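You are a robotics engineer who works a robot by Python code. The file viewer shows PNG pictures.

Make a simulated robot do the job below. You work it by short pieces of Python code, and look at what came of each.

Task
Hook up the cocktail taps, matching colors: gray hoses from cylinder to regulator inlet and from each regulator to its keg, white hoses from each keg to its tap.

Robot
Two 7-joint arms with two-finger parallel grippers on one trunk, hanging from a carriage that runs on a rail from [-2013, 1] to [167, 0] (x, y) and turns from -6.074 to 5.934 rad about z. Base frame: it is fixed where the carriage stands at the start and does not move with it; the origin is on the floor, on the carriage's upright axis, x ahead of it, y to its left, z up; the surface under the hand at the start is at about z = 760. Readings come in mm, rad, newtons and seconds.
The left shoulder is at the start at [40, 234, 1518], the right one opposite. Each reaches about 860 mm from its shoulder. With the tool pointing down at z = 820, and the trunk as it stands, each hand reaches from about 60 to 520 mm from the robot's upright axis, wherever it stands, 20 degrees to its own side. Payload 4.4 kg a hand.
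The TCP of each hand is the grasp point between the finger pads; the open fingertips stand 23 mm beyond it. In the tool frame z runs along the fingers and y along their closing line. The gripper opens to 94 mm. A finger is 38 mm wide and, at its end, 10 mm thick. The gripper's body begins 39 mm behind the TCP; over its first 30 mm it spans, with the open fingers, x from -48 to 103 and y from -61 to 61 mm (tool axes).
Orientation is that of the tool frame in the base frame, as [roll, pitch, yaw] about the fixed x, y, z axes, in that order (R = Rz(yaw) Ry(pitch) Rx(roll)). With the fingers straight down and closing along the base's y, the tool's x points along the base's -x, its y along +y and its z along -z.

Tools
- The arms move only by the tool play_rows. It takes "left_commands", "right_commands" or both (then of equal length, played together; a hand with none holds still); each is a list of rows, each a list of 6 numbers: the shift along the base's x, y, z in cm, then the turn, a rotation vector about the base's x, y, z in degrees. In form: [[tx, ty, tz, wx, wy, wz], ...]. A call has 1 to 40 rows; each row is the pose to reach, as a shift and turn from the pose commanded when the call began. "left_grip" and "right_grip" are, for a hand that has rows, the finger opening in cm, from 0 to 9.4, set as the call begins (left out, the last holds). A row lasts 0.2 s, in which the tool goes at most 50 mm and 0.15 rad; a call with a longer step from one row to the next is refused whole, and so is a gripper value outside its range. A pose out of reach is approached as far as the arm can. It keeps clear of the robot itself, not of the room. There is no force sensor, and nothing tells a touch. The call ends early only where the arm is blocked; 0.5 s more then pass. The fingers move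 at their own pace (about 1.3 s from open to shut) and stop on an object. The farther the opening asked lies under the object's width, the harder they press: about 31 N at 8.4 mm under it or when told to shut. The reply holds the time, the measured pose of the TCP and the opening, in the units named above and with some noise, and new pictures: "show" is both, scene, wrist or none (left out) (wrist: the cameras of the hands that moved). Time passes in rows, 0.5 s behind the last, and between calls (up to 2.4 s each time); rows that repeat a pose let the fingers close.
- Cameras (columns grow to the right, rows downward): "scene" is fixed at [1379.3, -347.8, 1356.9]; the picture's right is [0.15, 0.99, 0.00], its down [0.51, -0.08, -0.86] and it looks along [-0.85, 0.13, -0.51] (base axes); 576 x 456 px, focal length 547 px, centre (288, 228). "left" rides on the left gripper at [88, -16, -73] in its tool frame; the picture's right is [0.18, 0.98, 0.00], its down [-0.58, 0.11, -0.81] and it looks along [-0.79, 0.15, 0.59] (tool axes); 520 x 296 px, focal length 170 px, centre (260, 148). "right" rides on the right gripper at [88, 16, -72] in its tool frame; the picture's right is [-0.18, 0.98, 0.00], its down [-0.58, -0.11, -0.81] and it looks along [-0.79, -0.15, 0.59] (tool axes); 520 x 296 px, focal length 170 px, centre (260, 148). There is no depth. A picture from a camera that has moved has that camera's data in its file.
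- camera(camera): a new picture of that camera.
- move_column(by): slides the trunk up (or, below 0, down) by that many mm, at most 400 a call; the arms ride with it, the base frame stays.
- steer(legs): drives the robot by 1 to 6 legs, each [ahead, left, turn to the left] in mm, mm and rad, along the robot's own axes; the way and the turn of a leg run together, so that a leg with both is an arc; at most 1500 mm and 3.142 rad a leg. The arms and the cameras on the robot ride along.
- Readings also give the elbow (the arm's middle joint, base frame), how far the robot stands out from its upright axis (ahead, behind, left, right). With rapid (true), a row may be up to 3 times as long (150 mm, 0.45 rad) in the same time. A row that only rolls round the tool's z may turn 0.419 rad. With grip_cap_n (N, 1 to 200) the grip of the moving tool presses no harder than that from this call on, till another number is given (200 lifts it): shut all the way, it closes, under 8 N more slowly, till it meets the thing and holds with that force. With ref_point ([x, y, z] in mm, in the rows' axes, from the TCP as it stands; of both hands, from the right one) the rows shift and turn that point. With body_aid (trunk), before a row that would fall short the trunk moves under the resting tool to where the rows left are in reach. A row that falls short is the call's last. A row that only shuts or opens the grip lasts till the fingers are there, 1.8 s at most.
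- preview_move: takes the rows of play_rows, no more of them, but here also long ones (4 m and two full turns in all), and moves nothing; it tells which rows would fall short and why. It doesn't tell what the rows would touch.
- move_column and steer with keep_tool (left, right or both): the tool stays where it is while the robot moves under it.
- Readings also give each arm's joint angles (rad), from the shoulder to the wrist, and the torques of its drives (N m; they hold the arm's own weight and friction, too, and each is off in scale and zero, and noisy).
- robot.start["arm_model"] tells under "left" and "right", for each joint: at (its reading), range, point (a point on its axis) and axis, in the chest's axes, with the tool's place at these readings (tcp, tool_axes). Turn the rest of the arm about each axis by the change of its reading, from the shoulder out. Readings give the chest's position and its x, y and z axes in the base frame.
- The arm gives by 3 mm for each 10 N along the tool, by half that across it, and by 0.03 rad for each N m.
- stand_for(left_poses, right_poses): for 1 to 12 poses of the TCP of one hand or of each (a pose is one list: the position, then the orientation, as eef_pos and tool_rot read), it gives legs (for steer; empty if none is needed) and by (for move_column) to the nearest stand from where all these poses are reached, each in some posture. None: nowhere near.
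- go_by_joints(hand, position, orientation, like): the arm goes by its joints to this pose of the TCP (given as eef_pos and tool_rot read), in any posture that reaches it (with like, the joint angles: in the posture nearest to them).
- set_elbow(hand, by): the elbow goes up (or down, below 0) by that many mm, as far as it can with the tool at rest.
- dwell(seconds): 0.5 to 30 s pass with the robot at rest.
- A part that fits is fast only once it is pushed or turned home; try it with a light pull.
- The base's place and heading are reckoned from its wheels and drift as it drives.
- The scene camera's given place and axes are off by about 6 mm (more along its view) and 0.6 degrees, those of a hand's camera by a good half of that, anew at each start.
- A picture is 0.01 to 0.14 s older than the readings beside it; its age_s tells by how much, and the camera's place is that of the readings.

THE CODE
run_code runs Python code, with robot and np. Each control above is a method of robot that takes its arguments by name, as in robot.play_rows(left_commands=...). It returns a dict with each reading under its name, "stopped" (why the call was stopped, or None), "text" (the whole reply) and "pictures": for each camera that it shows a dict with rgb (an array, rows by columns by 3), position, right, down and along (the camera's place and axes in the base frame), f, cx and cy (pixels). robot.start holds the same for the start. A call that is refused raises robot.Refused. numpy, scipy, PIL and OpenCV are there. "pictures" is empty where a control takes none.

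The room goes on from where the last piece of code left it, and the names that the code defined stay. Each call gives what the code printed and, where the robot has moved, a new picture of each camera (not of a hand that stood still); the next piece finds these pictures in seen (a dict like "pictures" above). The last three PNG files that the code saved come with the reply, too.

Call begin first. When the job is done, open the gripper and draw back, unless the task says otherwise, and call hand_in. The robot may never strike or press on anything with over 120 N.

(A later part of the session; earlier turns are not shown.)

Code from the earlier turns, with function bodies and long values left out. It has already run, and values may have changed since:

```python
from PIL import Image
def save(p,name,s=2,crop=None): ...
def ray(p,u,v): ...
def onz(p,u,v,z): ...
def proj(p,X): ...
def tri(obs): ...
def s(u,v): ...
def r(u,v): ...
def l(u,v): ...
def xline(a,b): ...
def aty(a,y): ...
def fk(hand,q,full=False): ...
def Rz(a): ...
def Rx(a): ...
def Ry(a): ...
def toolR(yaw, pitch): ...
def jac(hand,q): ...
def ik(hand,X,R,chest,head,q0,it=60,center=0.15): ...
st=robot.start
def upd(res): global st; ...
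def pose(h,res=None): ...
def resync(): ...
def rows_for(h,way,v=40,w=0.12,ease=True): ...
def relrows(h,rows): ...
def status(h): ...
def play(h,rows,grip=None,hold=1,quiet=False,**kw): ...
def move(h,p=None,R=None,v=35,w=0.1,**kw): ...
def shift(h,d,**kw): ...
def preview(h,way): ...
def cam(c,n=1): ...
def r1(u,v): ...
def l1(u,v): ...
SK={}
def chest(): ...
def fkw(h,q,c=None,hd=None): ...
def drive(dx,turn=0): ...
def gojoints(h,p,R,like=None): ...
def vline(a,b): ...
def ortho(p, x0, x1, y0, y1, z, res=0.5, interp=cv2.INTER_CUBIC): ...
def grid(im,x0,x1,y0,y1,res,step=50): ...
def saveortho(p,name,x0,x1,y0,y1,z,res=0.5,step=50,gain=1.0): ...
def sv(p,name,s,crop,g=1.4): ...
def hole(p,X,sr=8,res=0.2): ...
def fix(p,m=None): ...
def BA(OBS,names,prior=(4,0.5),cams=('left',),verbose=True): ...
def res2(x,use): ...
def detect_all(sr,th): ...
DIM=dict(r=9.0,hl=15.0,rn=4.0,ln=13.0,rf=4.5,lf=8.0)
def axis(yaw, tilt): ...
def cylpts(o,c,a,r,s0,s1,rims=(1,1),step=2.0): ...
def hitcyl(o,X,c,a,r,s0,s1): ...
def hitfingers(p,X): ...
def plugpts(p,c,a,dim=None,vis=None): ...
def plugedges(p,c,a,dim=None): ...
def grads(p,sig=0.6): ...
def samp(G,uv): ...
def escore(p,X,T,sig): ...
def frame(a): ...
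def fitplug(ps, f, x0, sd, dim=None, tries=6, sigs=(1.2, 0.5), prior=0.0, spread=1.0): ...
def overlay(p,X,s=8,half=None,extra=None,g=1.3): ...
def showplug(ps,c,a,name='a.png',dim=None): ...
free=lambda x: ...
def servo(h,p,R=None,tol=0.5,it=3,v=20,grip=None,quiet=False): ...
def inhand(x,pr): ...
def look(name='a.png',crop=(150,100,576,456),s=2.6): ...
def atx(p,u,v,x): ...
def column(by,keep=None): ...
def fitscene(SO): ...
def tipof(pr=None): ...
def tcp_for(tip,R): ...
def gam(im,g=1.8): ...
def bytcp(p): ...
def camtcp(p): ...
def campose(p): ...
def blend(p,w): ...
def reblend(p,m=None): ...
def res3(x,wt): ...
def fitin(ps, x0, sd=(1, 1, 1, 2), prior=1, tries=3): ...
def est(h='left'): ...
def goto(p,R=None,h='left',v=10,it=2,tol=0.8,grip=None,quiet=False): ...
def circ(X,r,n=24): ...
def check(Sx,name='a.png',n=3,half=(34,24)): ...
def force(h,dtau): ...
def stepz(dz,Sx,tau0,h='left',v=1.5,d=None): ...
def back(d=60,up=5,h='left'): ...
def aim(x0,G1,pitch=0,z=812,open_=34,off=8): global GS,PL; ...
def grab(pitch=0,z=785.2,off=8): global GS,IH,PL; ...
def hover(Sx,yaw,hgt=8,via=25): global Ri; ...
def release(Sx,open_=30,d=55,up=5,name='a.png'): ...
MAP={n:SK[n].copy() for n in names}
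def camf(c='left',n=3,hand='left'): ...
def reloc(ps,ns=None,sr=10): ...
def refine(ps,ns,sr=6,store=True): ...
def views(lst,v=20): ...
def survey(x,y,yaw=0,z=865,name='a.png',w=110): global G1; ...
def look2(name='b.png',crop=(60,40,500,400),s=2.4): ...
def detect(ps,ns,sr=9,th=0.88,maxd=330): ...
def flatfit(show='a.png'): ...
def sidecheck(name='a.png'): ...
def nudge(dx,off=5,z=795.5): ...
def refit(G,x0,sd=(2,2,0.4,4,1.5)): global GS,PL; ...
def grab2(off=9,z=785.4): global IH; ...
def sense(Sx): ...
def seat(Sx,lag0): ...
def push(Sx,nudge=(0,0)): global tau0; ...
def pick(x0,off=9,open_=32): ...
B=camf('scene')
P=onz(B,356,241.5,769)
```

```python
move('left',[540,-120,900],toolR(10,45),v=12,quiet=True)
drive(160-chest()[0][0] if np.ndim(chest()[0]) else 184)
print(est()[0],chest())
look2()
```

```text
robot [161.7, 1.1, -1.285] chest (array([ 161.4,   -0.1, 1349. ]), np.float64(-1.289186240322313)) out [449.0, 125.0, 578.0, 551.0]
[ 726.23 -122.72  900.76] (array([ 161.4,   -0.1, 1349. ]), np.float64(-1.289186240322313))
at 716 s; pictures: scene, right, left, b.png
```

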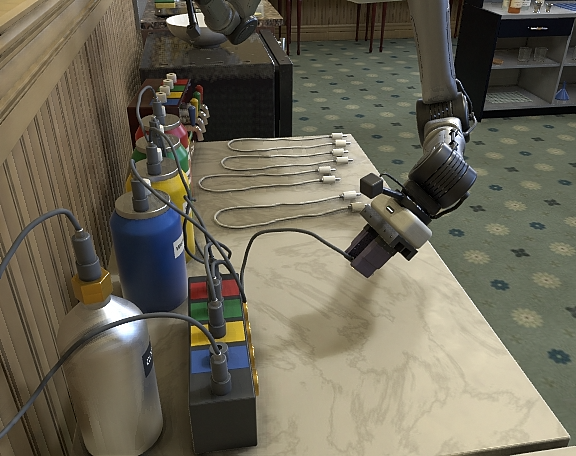

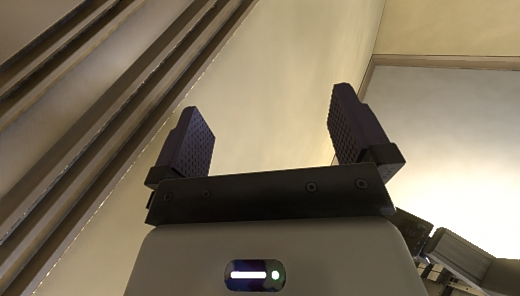

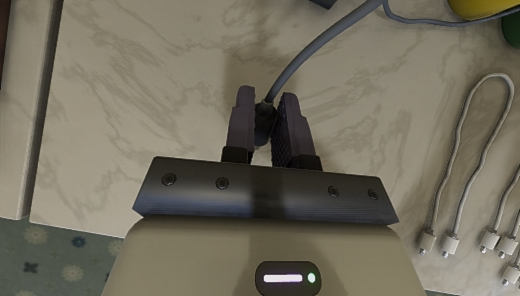

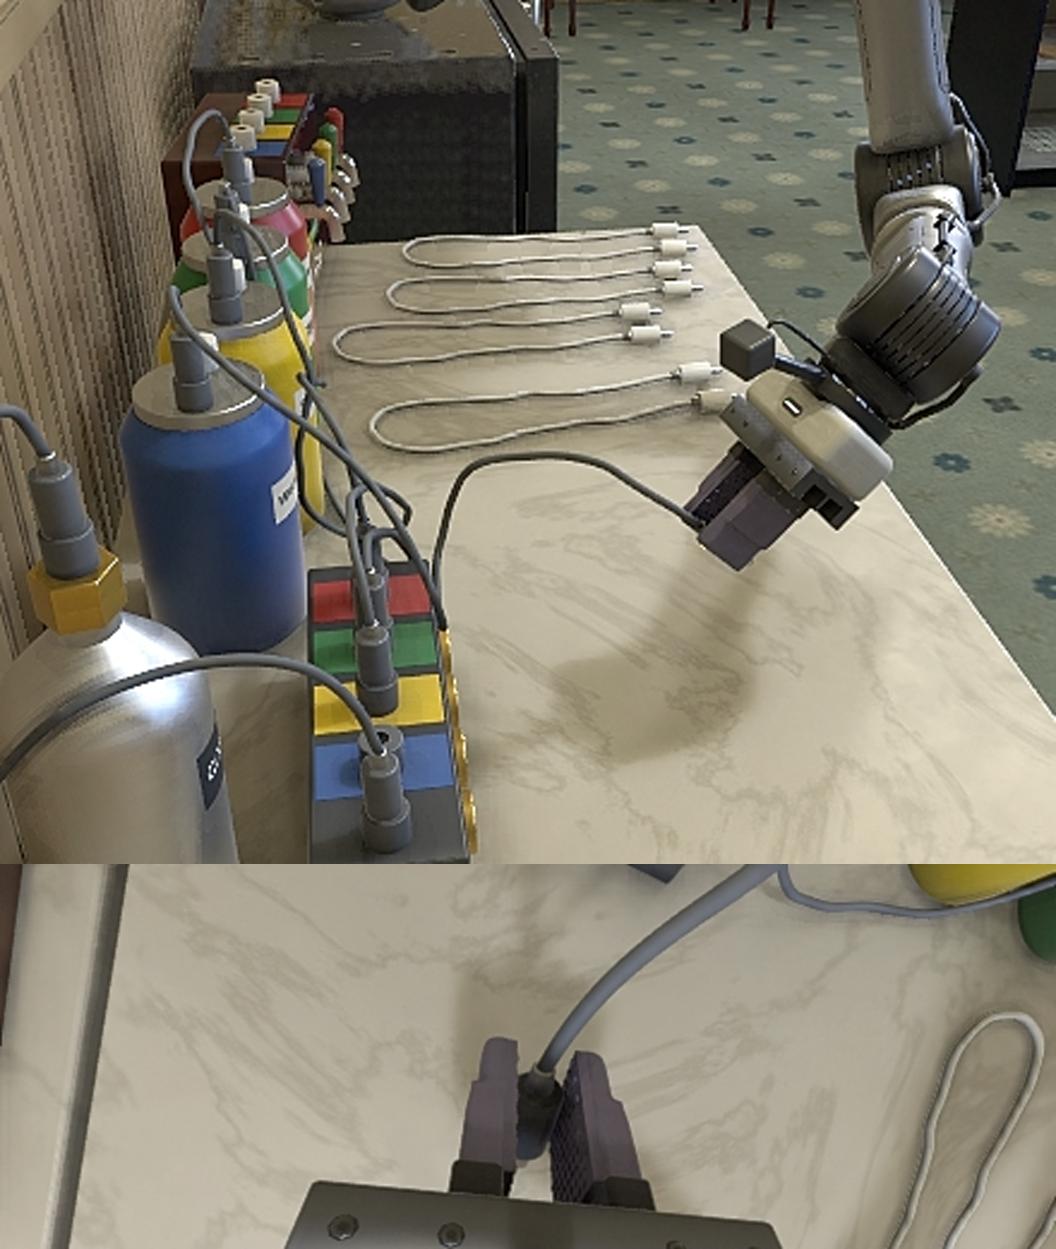

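```python
print(preview('left',[([830,-200,980],toolR(0,80)),([855,-290,975],toolR(0,89)),([855,-334,900],toolR(0,89))]))
ps=views([([820,-200,985],0,75),([825,-275,975],0,72),([880,-275,975],0,72)],v=12)
print(SK['rB'],MAP.keys())
refine(ps,['rB'],sr=8,store=False);look2()
```

```text
every row is in reach
None
[ 856.01 -350.58  870.68] dict_keys(['rR', 'rG', 'rY', 'rB', 'rI', 'cyl', 'kBg', 'kBw', 'kYg', 'kYw', 'kGg', 'kGw', 'kRg', 'kRw'])
rB 1 [ 855.11 -349.93  870.68] moved [-0.9   0.66] spread [0. 0.]
at 723 s; pictures: scene, left, b.png
```

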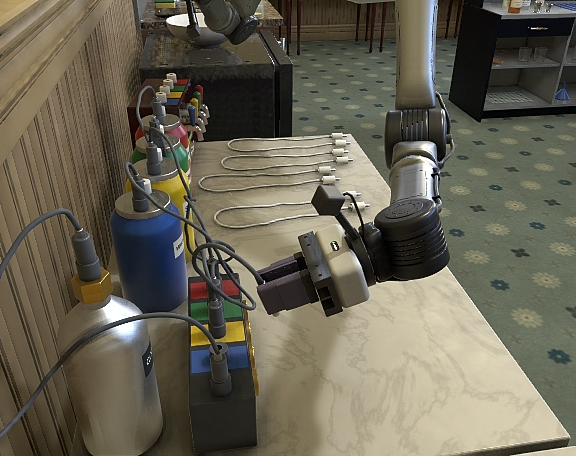

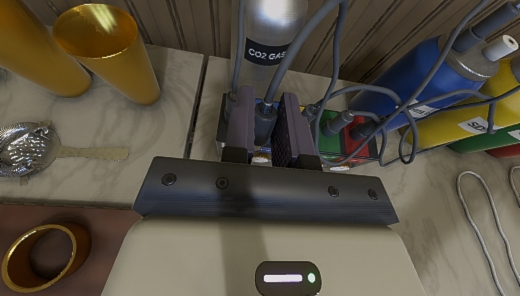

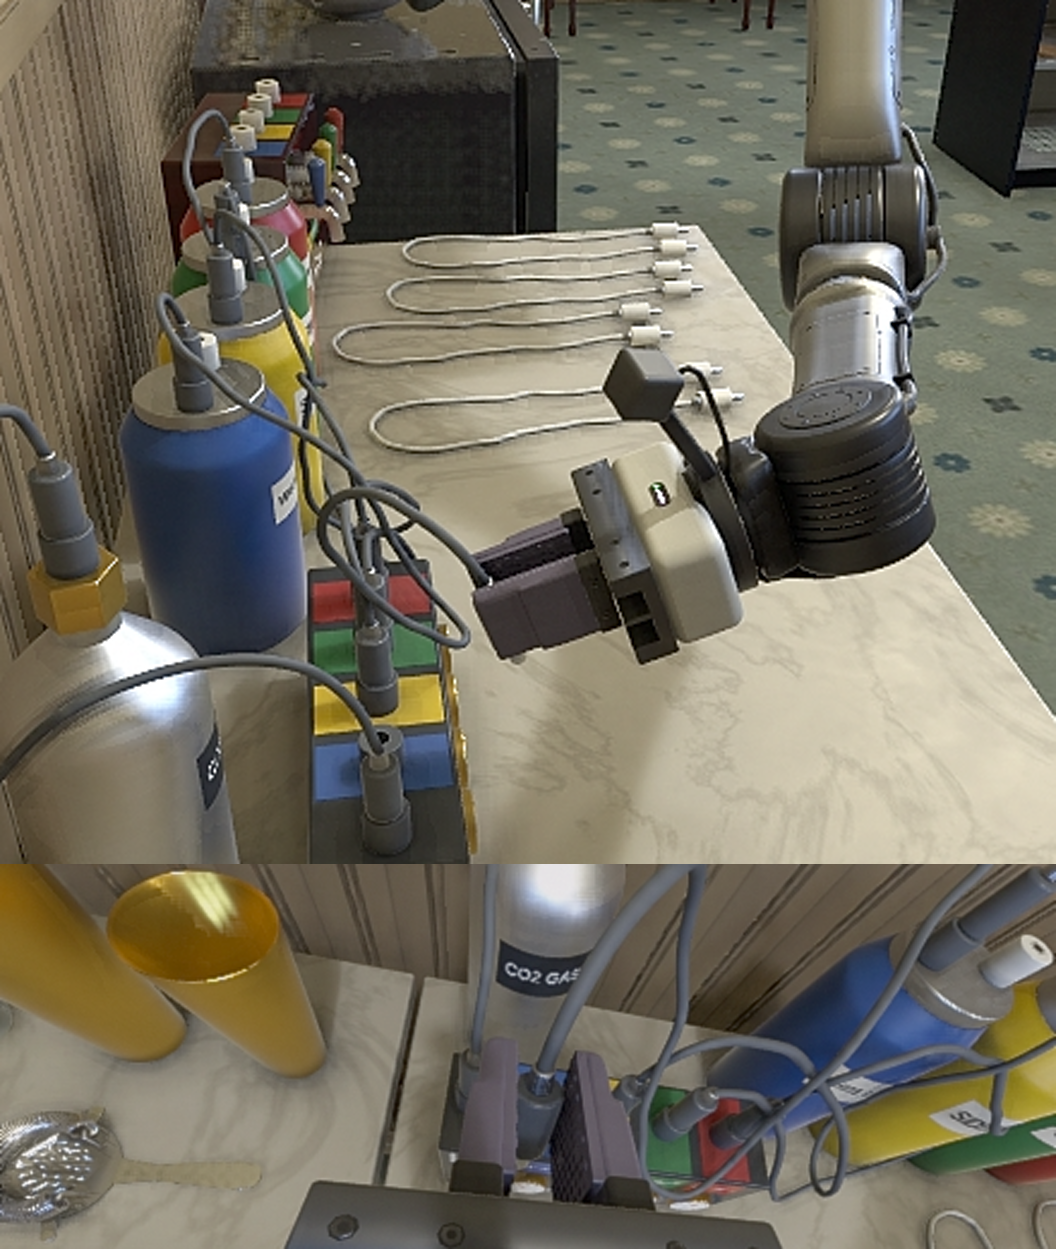

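```python
move('left',[870,-290,1030],toolR(0,85),v=12,quiet=True)
move('left',[857,-335,1020],toolR(0,89),v=10,quiet=True)
p1=camf()
move('left',[856,-334,965],toolR(0,89),v=8,hold=2,quiet=True)
look2()
```

```text
at 729 s; pictures: scene, left, b.png
```

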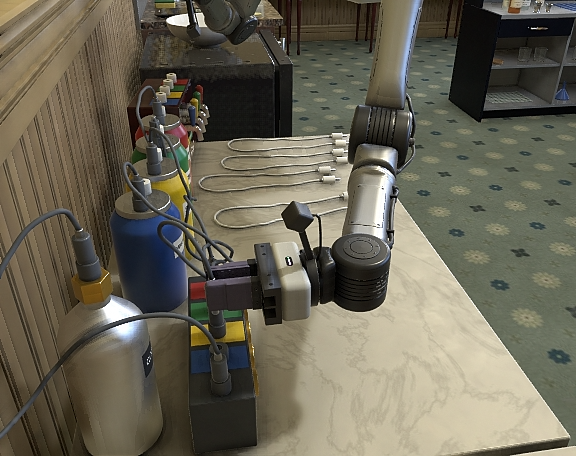

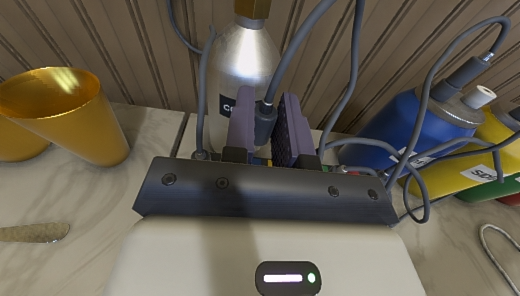

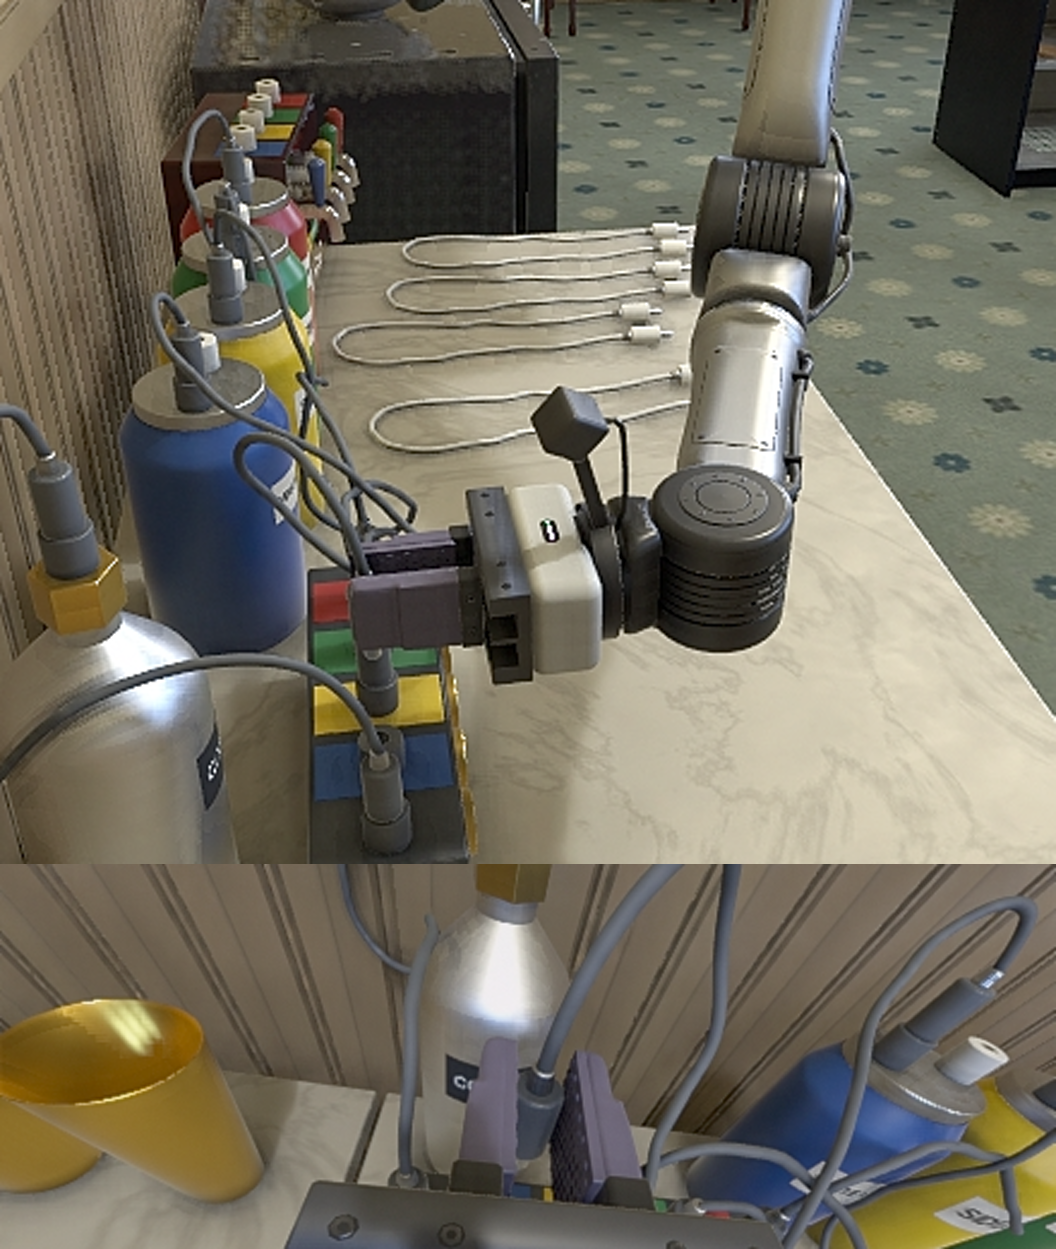

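```python
SK['rB']=np.array([855.3,-350.1,870.6])
A,B=hover(SK['rB'],0,hgt=9,via=25);look2()
```

```text
goto left at [ 855.54 -333.6   918.25] miss [ 0.74  0.62 -0.08] rot [-0.33  0.13  0.13] grip 17.5 q [0.33, 0.305, 0.925, 0.904, 1.553, -1.225, 1.333]
tip-socket (model) [0.69 0.4  9.01] axis [-0.   -0.01 -1.  ]
at 732 s; pictures: scene, left, a.png, b.png
```

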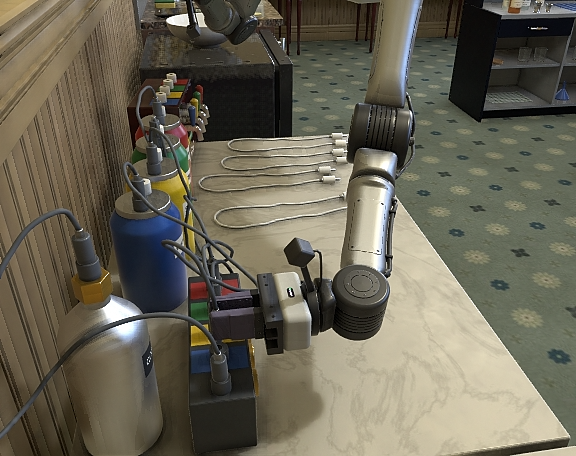

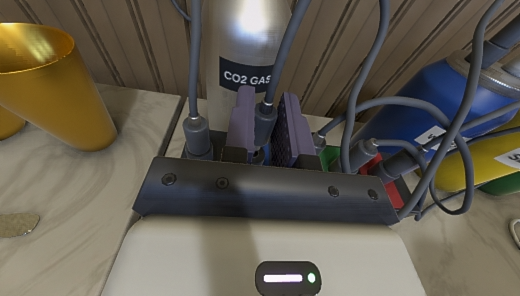

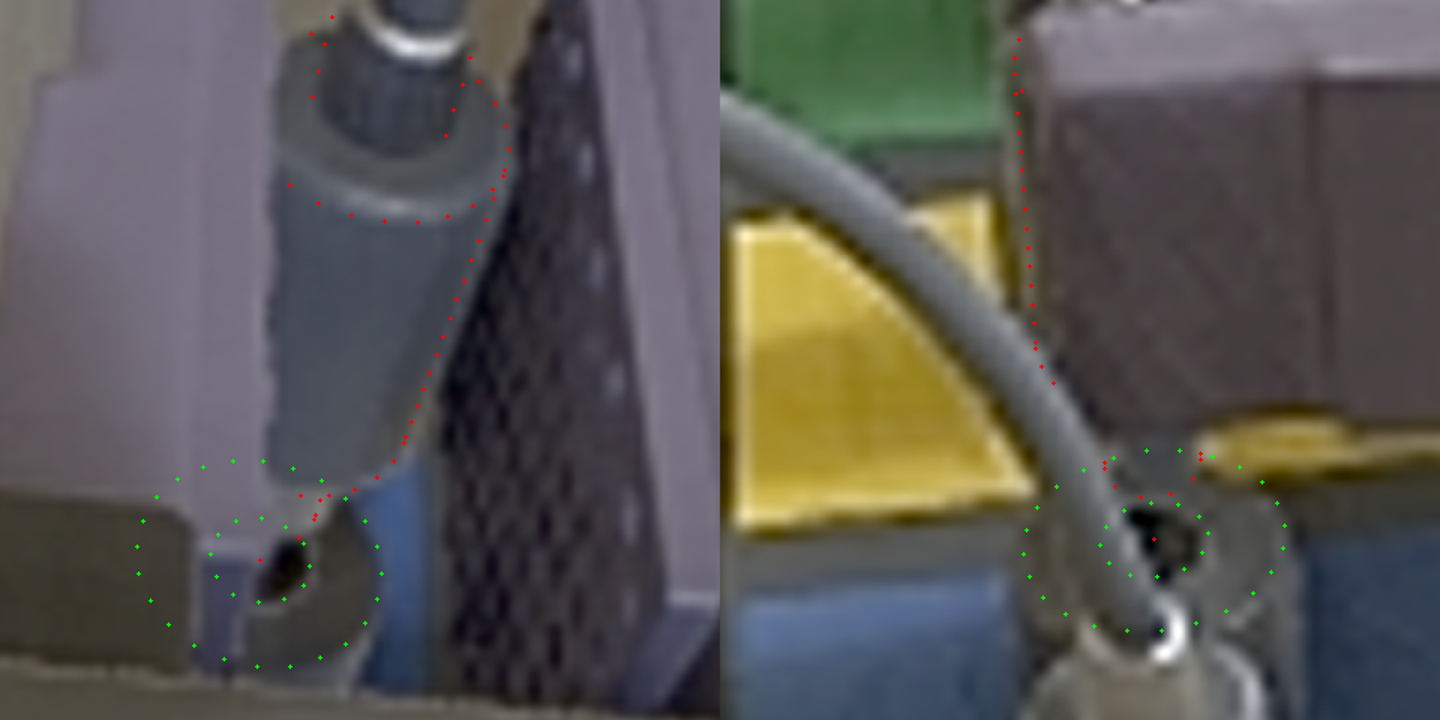

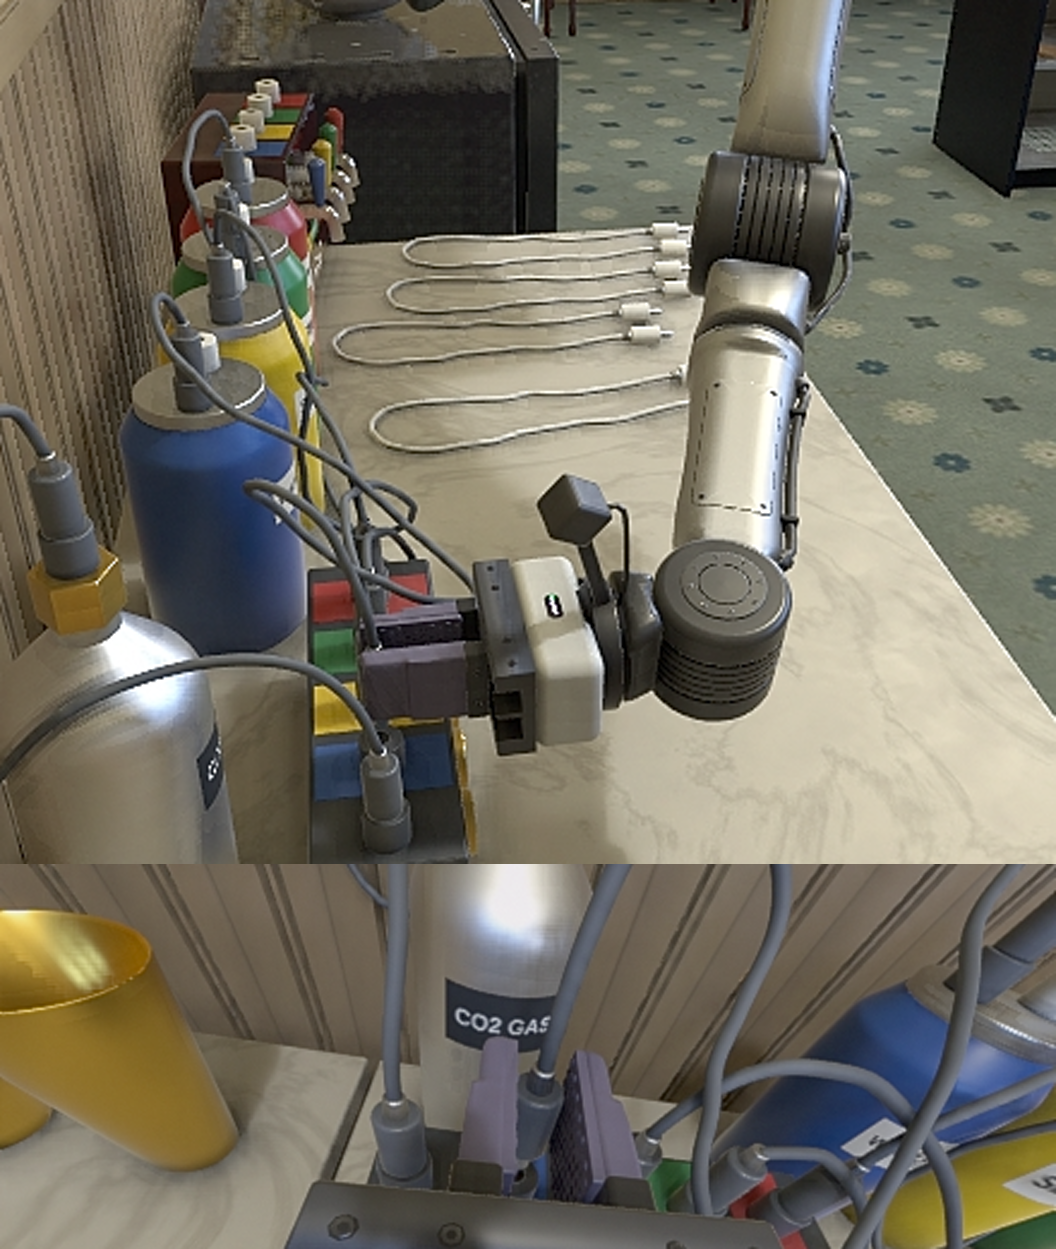

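```python
ok=push(SK['rB'],(-0.4,-0.2));print(ok)
if ok: release(SK['rB'],open_=27);look2()
```

```text
push (tip z, lag, Fz) [(3.2, 0.9, 0), (1.4, 1.2, 0), (-1.3, 0.4, 0), (-3.3, 0.4, 0), (-6.1, -0.4, -2), (-5.8, 1.9, -3), (-7.1, 2.6, -4), (-9.2, 2.5, -3), (-10.9, 2.7, -7), (-11.0, 4.7, -10), (-13.6, 4.1, -10), (-14.8, 4.8, -11), (-15.2, 6.4, -14), (-15.4, 8.1, -24)] tip [  0.9   -0.44 -15.36]
pull [(-15.3, 1.6, -1), (-15.3, 0.5, 1), (-15.2, -0.7, 2), (-14.7, -1.2, 9)]
press -15.3 -14
rest -15.0 [-4.  3. -3.]
HELD
True
at 750 s; pictures: scene, left, a.png, b.png
```

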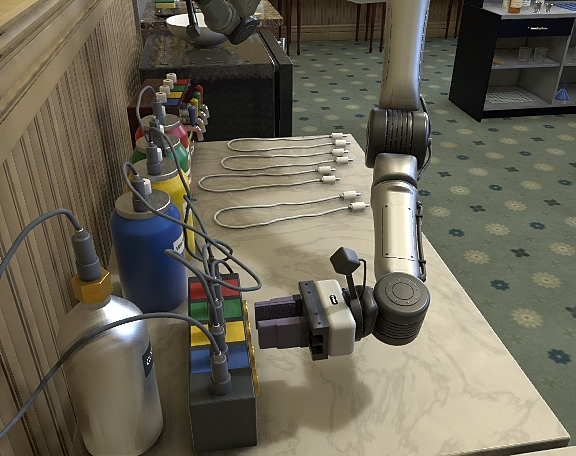

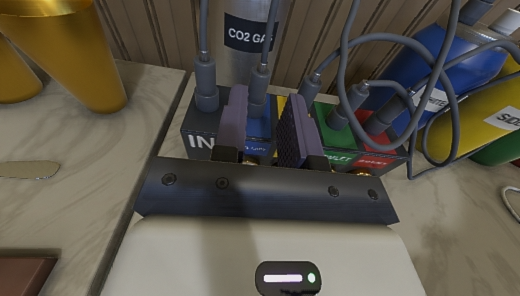

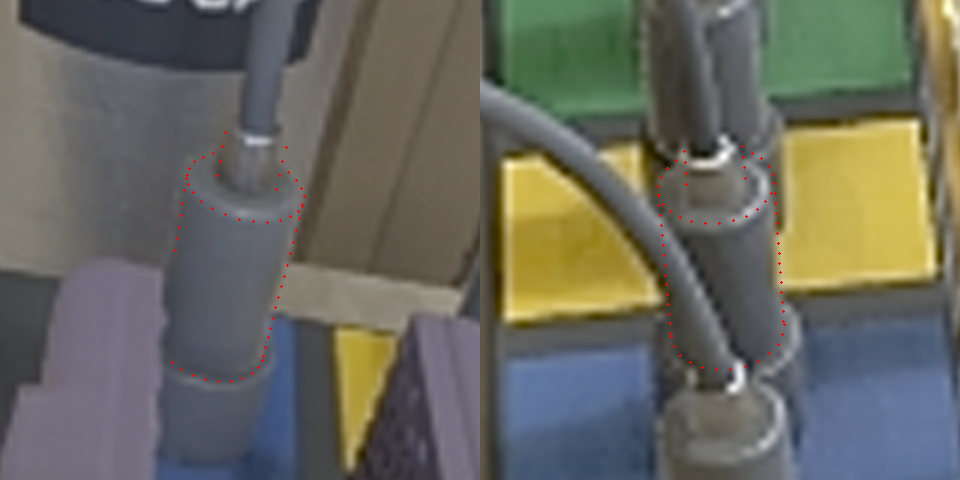

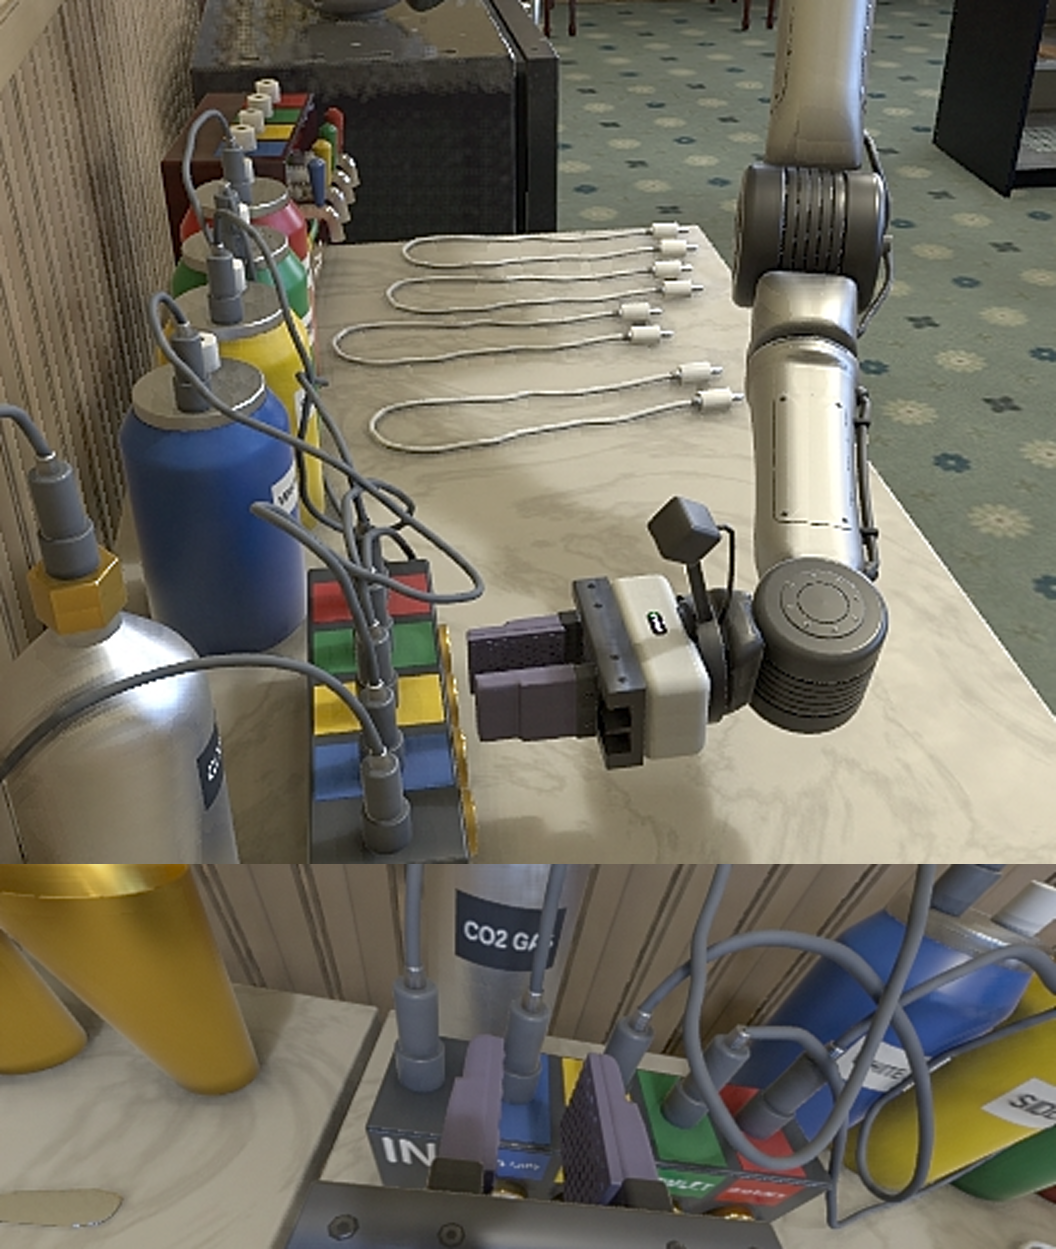

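```python
back(50,10)
move('left',[865,-230,1060],toolR(0,89),v=15,grip=60,quiet=True)
print(SK['cyl'],preview('left',[([873,-400,1060],toolR(0,92)),([873,-425,1045],toolR(0,95))]))
move('left',[870,-400,1060],toolR(0,92),v=12,quiet=True)
move('left',[870,-420,1048],toolR(0,95),v=8,hold=2,quiet=True)
A=camf();B=camf('scene');c_=SK['cyl']+[0,0,14.5];a_=np.array([0,0,-1.])
ims=[overlay(p,plugedges(p,c_,a_,dict(DIM,ln=0.1))[0],half=hf,g=1.2) for p,hf in((A,40),(B,36))]
Image.fromarray(np.hstack(ims)).save('a.png')
```

```text
every row is in reach
[ 873.44 -481.3  1029.16] None
at 759 s; pictures: scene, left, a.png
```

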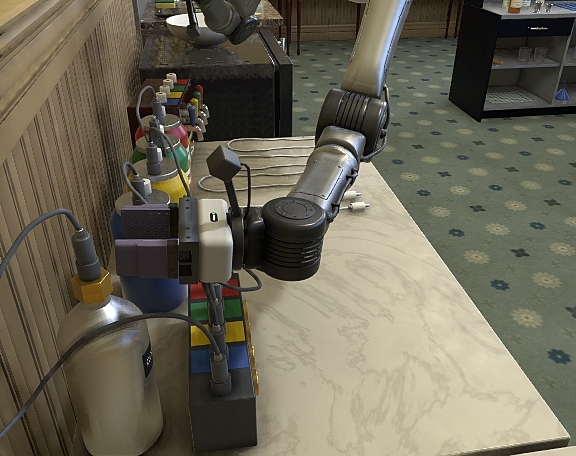

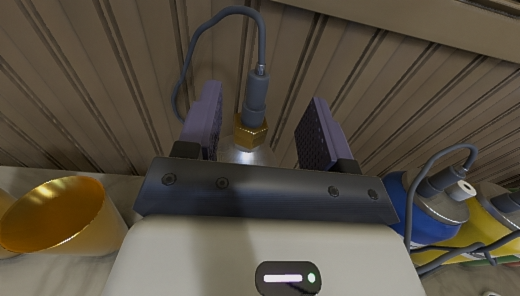

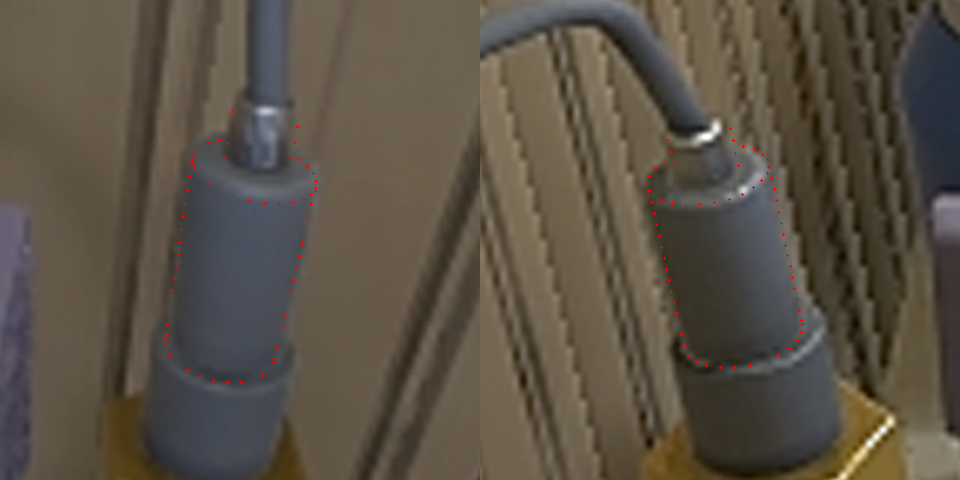

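```python
move('left',[860,-250,1075],toolR(0,90),v=15,quiet=True)
move('left',[700,-200,1090],toolR(0,70),v=25,grip=94,quiet=True)
drive(-290-chest()[0][0])
SK['tR']=np.array([-68,-420,971.]);SK['tG']=np.array([-13,-426,971.]);SK['tY']=np.array([42,-433,971.]);SK['tB']=np.array([96,-439,971.])
L=[([400,-370,1075],0,72),([260,-370,1075],0,72),([130,-370,1060],0,72),([50,-370,1050],0,72),([0,-365,1050],-15,72)]
print(preview('left',[(p,toolR(y,pt)) for p,y,pt in L]))
```

```text
robot [-294.2, -0.8, -1.293] chest (array([-292.6,   -0.1, 1348.2]), np.float64(-1.29345817953985)) out [449.0, 94.0, 565.0, 551.0]
every row is in reach
None
at 767 s; pictures: scene, right, left
```

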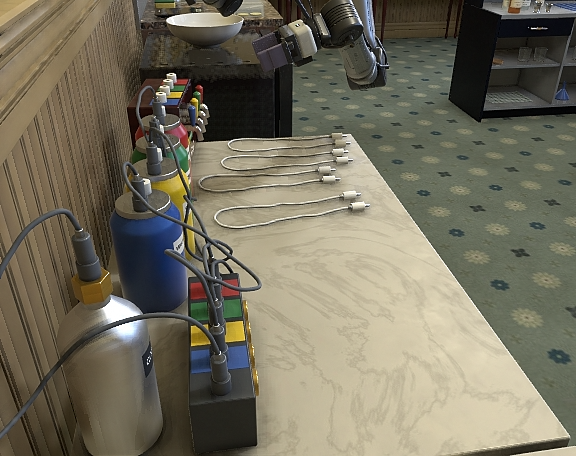

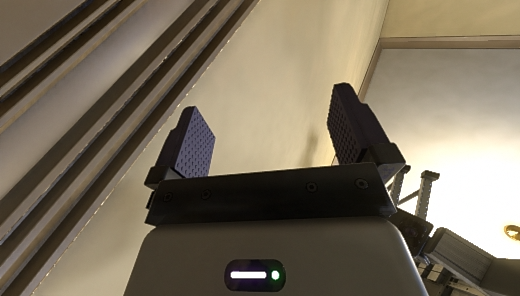

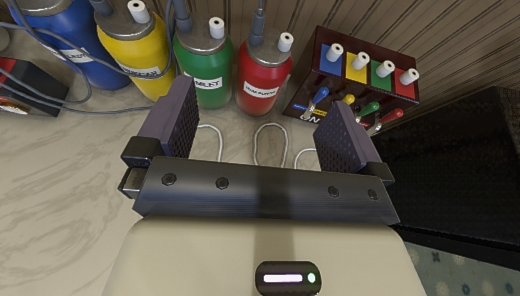

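```python
L=[([400,-370,1090],0,66),([270,-375,1085],0,66),([150,-385,1065],0,66),([70,-385,1045],0,66),([10,-380,1040],-5,66),([-30,-375,1040],-15,66)]
ps=views(L,v=18)
reloc(ps,['kBw','kYw','kGw','kRw'])
refine(ps,['tB','tY','tG','tR'],sr=10,store=False)
Image.fromarray(np.vstack([np.hstack([p['rgb'] for p in ps[i:i+2]]) for i in (0,2,4)])).resize((1560,1332),Image.BICUBIC).save('a.png');print(st['left_joint angles'])
```

```text
reloc 9 obs; shift [-0.81  0.62] deg -0.08 res [('kYw', [0.9, -0.1]), ('kGw', [1.5, -0.0]), ('kYw', [0.4, -0.2]), ('kGw', [0.5, -0.2]), ('kRw', [0.7, -0.6]), ('kGw', [-0.6, 0.4]), ('kRw', [-1.6, 0.0]), ('kRw', [-0.5, -0.2]), ('kRw', [-2.2, 1.4])]
tB 3 [  91.95 -435.    971.  ] moved [-4.05  4.  ] spread [0.78 0.22]
tY 2 [  37.96 -427.32  971.  ] moved [-4.04  5.68] spread [0.67 0.62]
tG 2 [ -16.98 -420.16  971.  ] moved [-3.98  5.84] spread [0.19 0.49]
tR 2 [ -70.73 -413.76  971.  ] moved [-2.73  6.24] spread [0.47 0.11]
[-0.171, -0.138, 0.063, 2.251, 0.557, -1.134, 2.473]
at 779 s; pictures: scene, left, a.png
```

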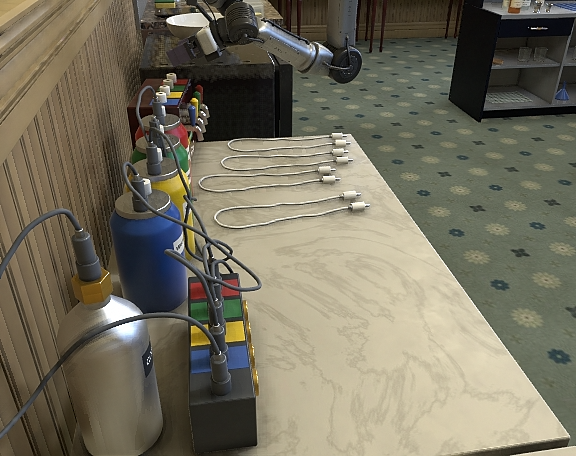

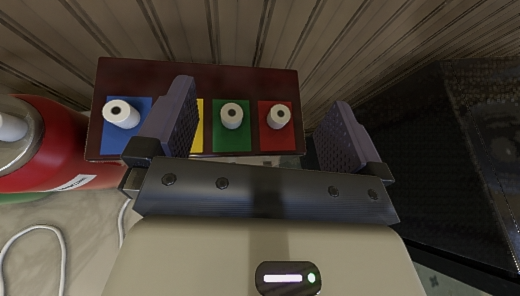

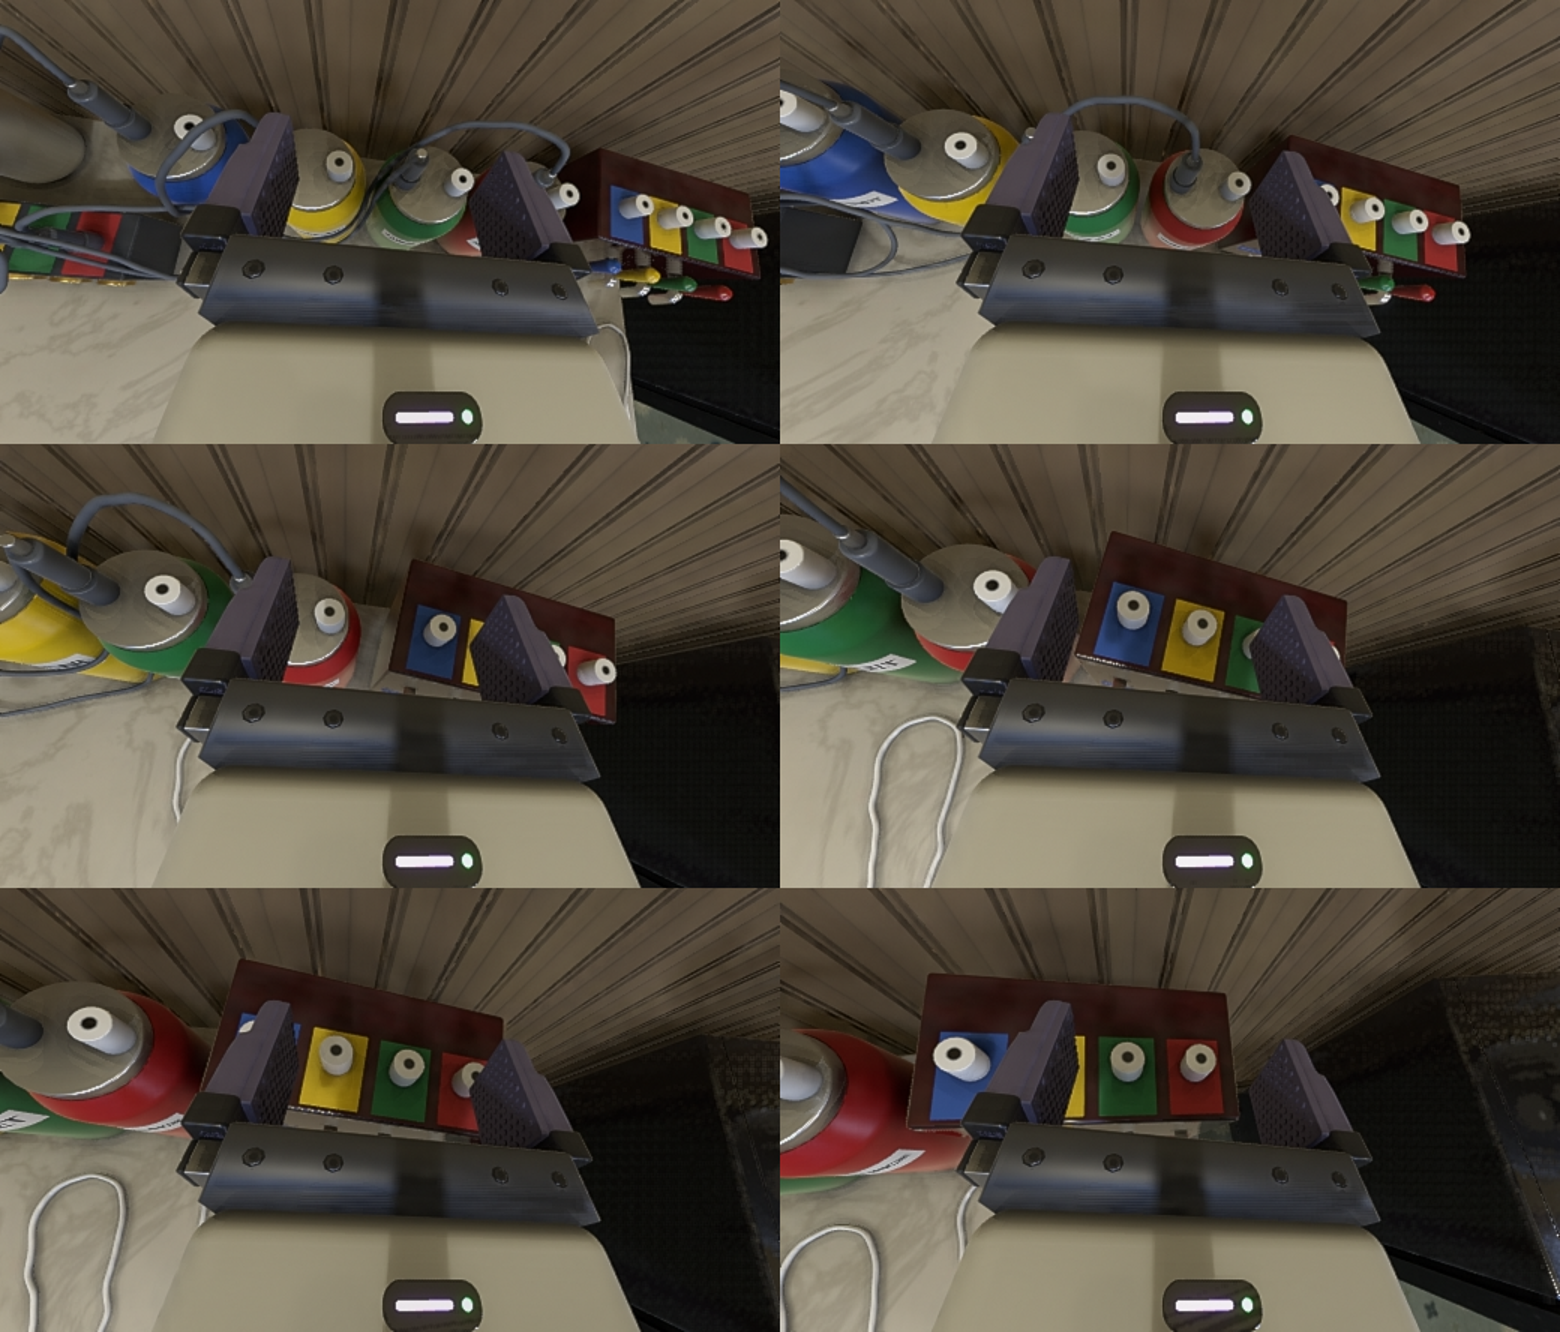

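```python
O=detect(ps,['kYw','kGw','kRw','tB','tY','tG','tR'],6)
def tri_obs(o):
    A_=np.zeros((3,3));b_=np.zeros(3)
    for p,n,Y,d in o:
        u=(Y-p['position']);u/=np.linalg.norm(u);M=(np.eye(3)-np.outer(u,u))/(0.4+d/400)**2;A_+=M;b_+=M@p['position']
    return np.linalg.solve(A_,b_),np.sqrt(np.diag(np.linalg.inv(A_)))
for n in ['kYw','kGw','kRw','tB','tY','tG','tR']:
    o=[q for q in O if q[1]==n];print(n,len(o),SK[n],*tri_obs(o))
B=camf('scene');saveortho(B,'a.png',-150,420,-420,90,763,0.45,50,1.0)
```

```text
kYw 2 [ 433.26 -435.16  970.75] [ 434.23 -435.67  969.89] [1.15 1.39 2.78]
kGw 3 [ 311.75 -435.18  971.  ] [ 312.45 -435.89  969.28] [0.66 0.83 1.46]
kRw 4 [ 190.9  -435.15  971.  ] [ 190.43 -435.65  969.55] [0.61 0.69 1.2 ]
tB 3 [  91.95 -435.    971.  ] [  92.11 -435.59  969.74] [0.57 0.88 1.6 ]
tY 2 [  37.96 -427.32  971.  ] [  37.47 -429.28  966.48] [0.78 1.8  3.93]
tG 2 [ -16.98 -420.16  971.  ] [ -17.26 -420.81  969.41] [1.29 2.84 6.77]
tR 2 [ -70.73 -413.76  971.  ] [ -71.56 -414.2   969.75] [1.63 1.11 2.49]
at 779 s; pictures: a.png
```

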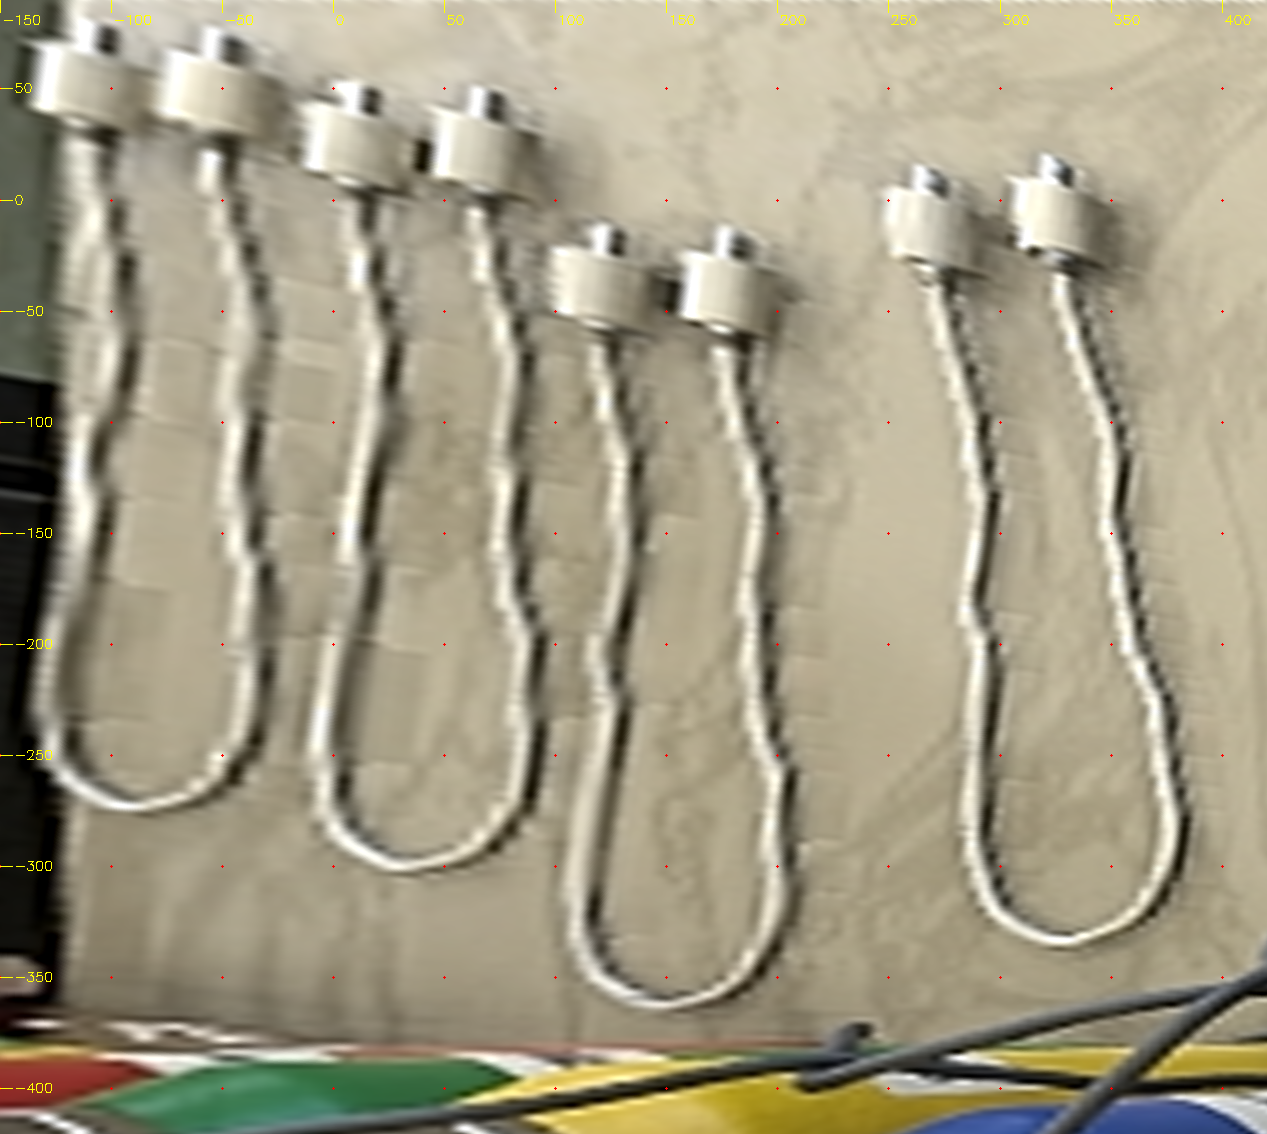

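```python
for n in ['kBw','kYw','kGw','kRw']:
    MAP[n][2]=970.0;SK[n][2]=970.0
for n in ['tB','tY','tG','tR']: SK[n][2]=970.0
reloc(ps,['kBw','kYw','kGw','kRw'])
refine(ps,['tB','tY','tG','tR'],sr=6,store=True)
move('left',[150,-200,1060],toolR(0,50),v=25,quiet=True)
drive(-140-chest()[0][0])
survey(342,-17,5)
```

```text
reloc 9 obs; shift [-0.58  0.21] deg -0.09 res [('kYw', [0.7, 0.0]), ('kGw', [0.8, -0.0]), ('kYw', [0.7, -0.1]), ('kGw', [0.4, -0.3]), ('kRw', [-0.0, -0.6]), ('kGw', [-0.1, 0.4]), ('kRw', [-1.7, -0.0]), ('kRw', [-0.1, -0.2]), ('kRw', [-1.5, 1.3])]
tB 3 [  92.02 -435.46  970.  ] moved [ 0.07 -0.46] spread [0.62 0.19]
tY 2 [  37.85 -427.75  970.  ] moved [-0.12 -0.43] spread [0.51 0.61]
tG 2 [ -17.14 -420.57  970.  ] moved [-0.17 -0.41] spread [0.1  0.49]
tR 2 [ -71.4  -414.11  970.  ] moved [-0.68 -0.35] spread [0.07 0.08]
robot [-137.5, 3.9, -1.293] chest (array([-137.6,   -0.5, 1348. ]), np.float64(-1.2915901119896198)) out [449.0, 151.0, 460.0, 552.0]
[-0.71, 0.012, 0.787, 2.007, 1.061, -1.1, 2.087]
at 787 s; pictures: scene, right, left, a.png
```

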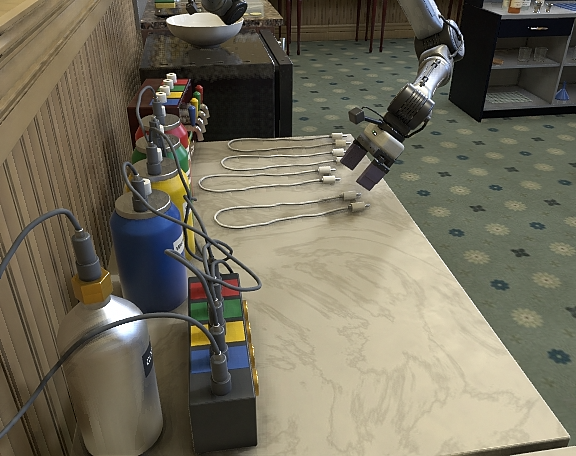

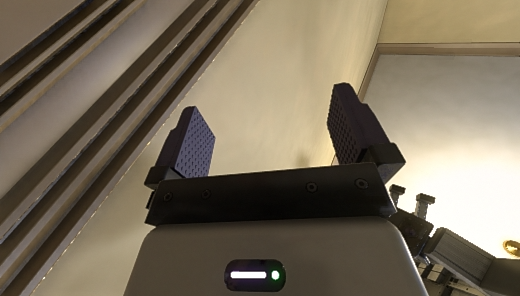

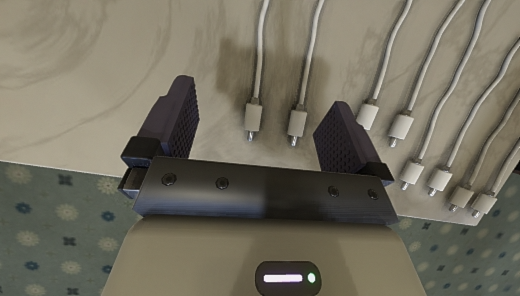

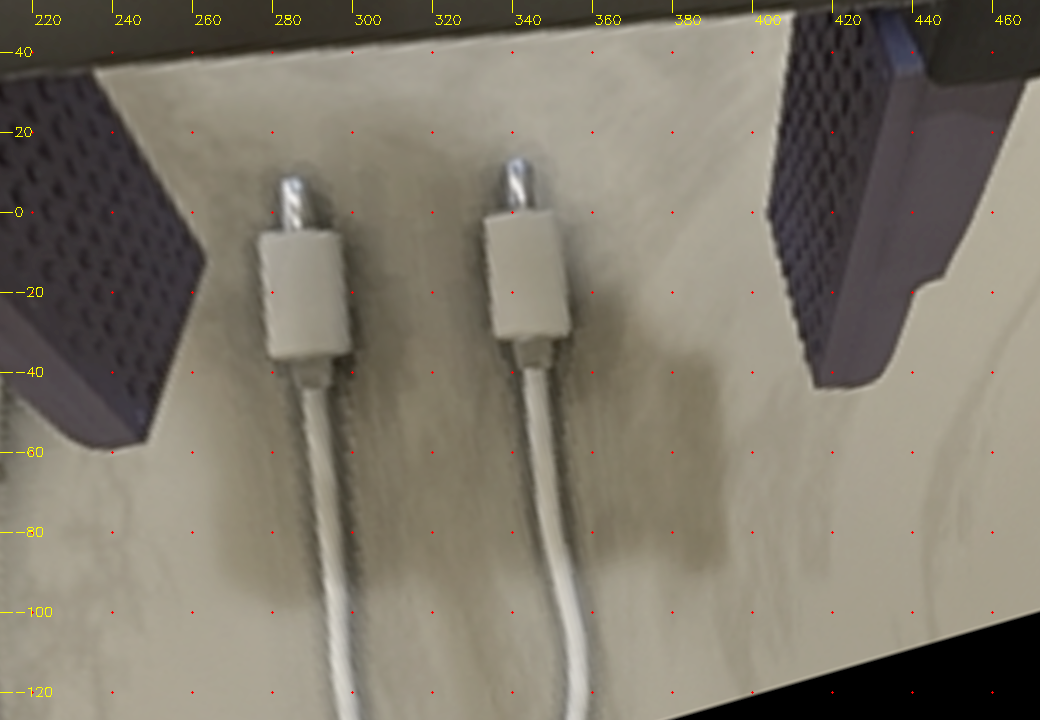

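```python
pick([343.7,-15.3,769.3,5.3,0],off=9,open_=32)
```

```text
plug [343.44 -16.45 769.4    3.38   0.05] -4.01 q [-0.559, 0.154, 0.546, 1.936, 0.401, -1.511, 2.498]
at [345.42 -26.28 786.33] plug before closing, tool frame [-8.87  1.91 16.05] tilt 1.5 skew 2.3
grip 17.4
IH [-8.39  0.16 15.94  1.95] -3.84
flat: zt 17.1 tl -0.1 -> [-9.52  0.09 16.75 -0.06] -3.57
IH used [-9.18  0.11 16.51  0.54]
at 797 s; pictures: scene, left, b.png, a.png
```

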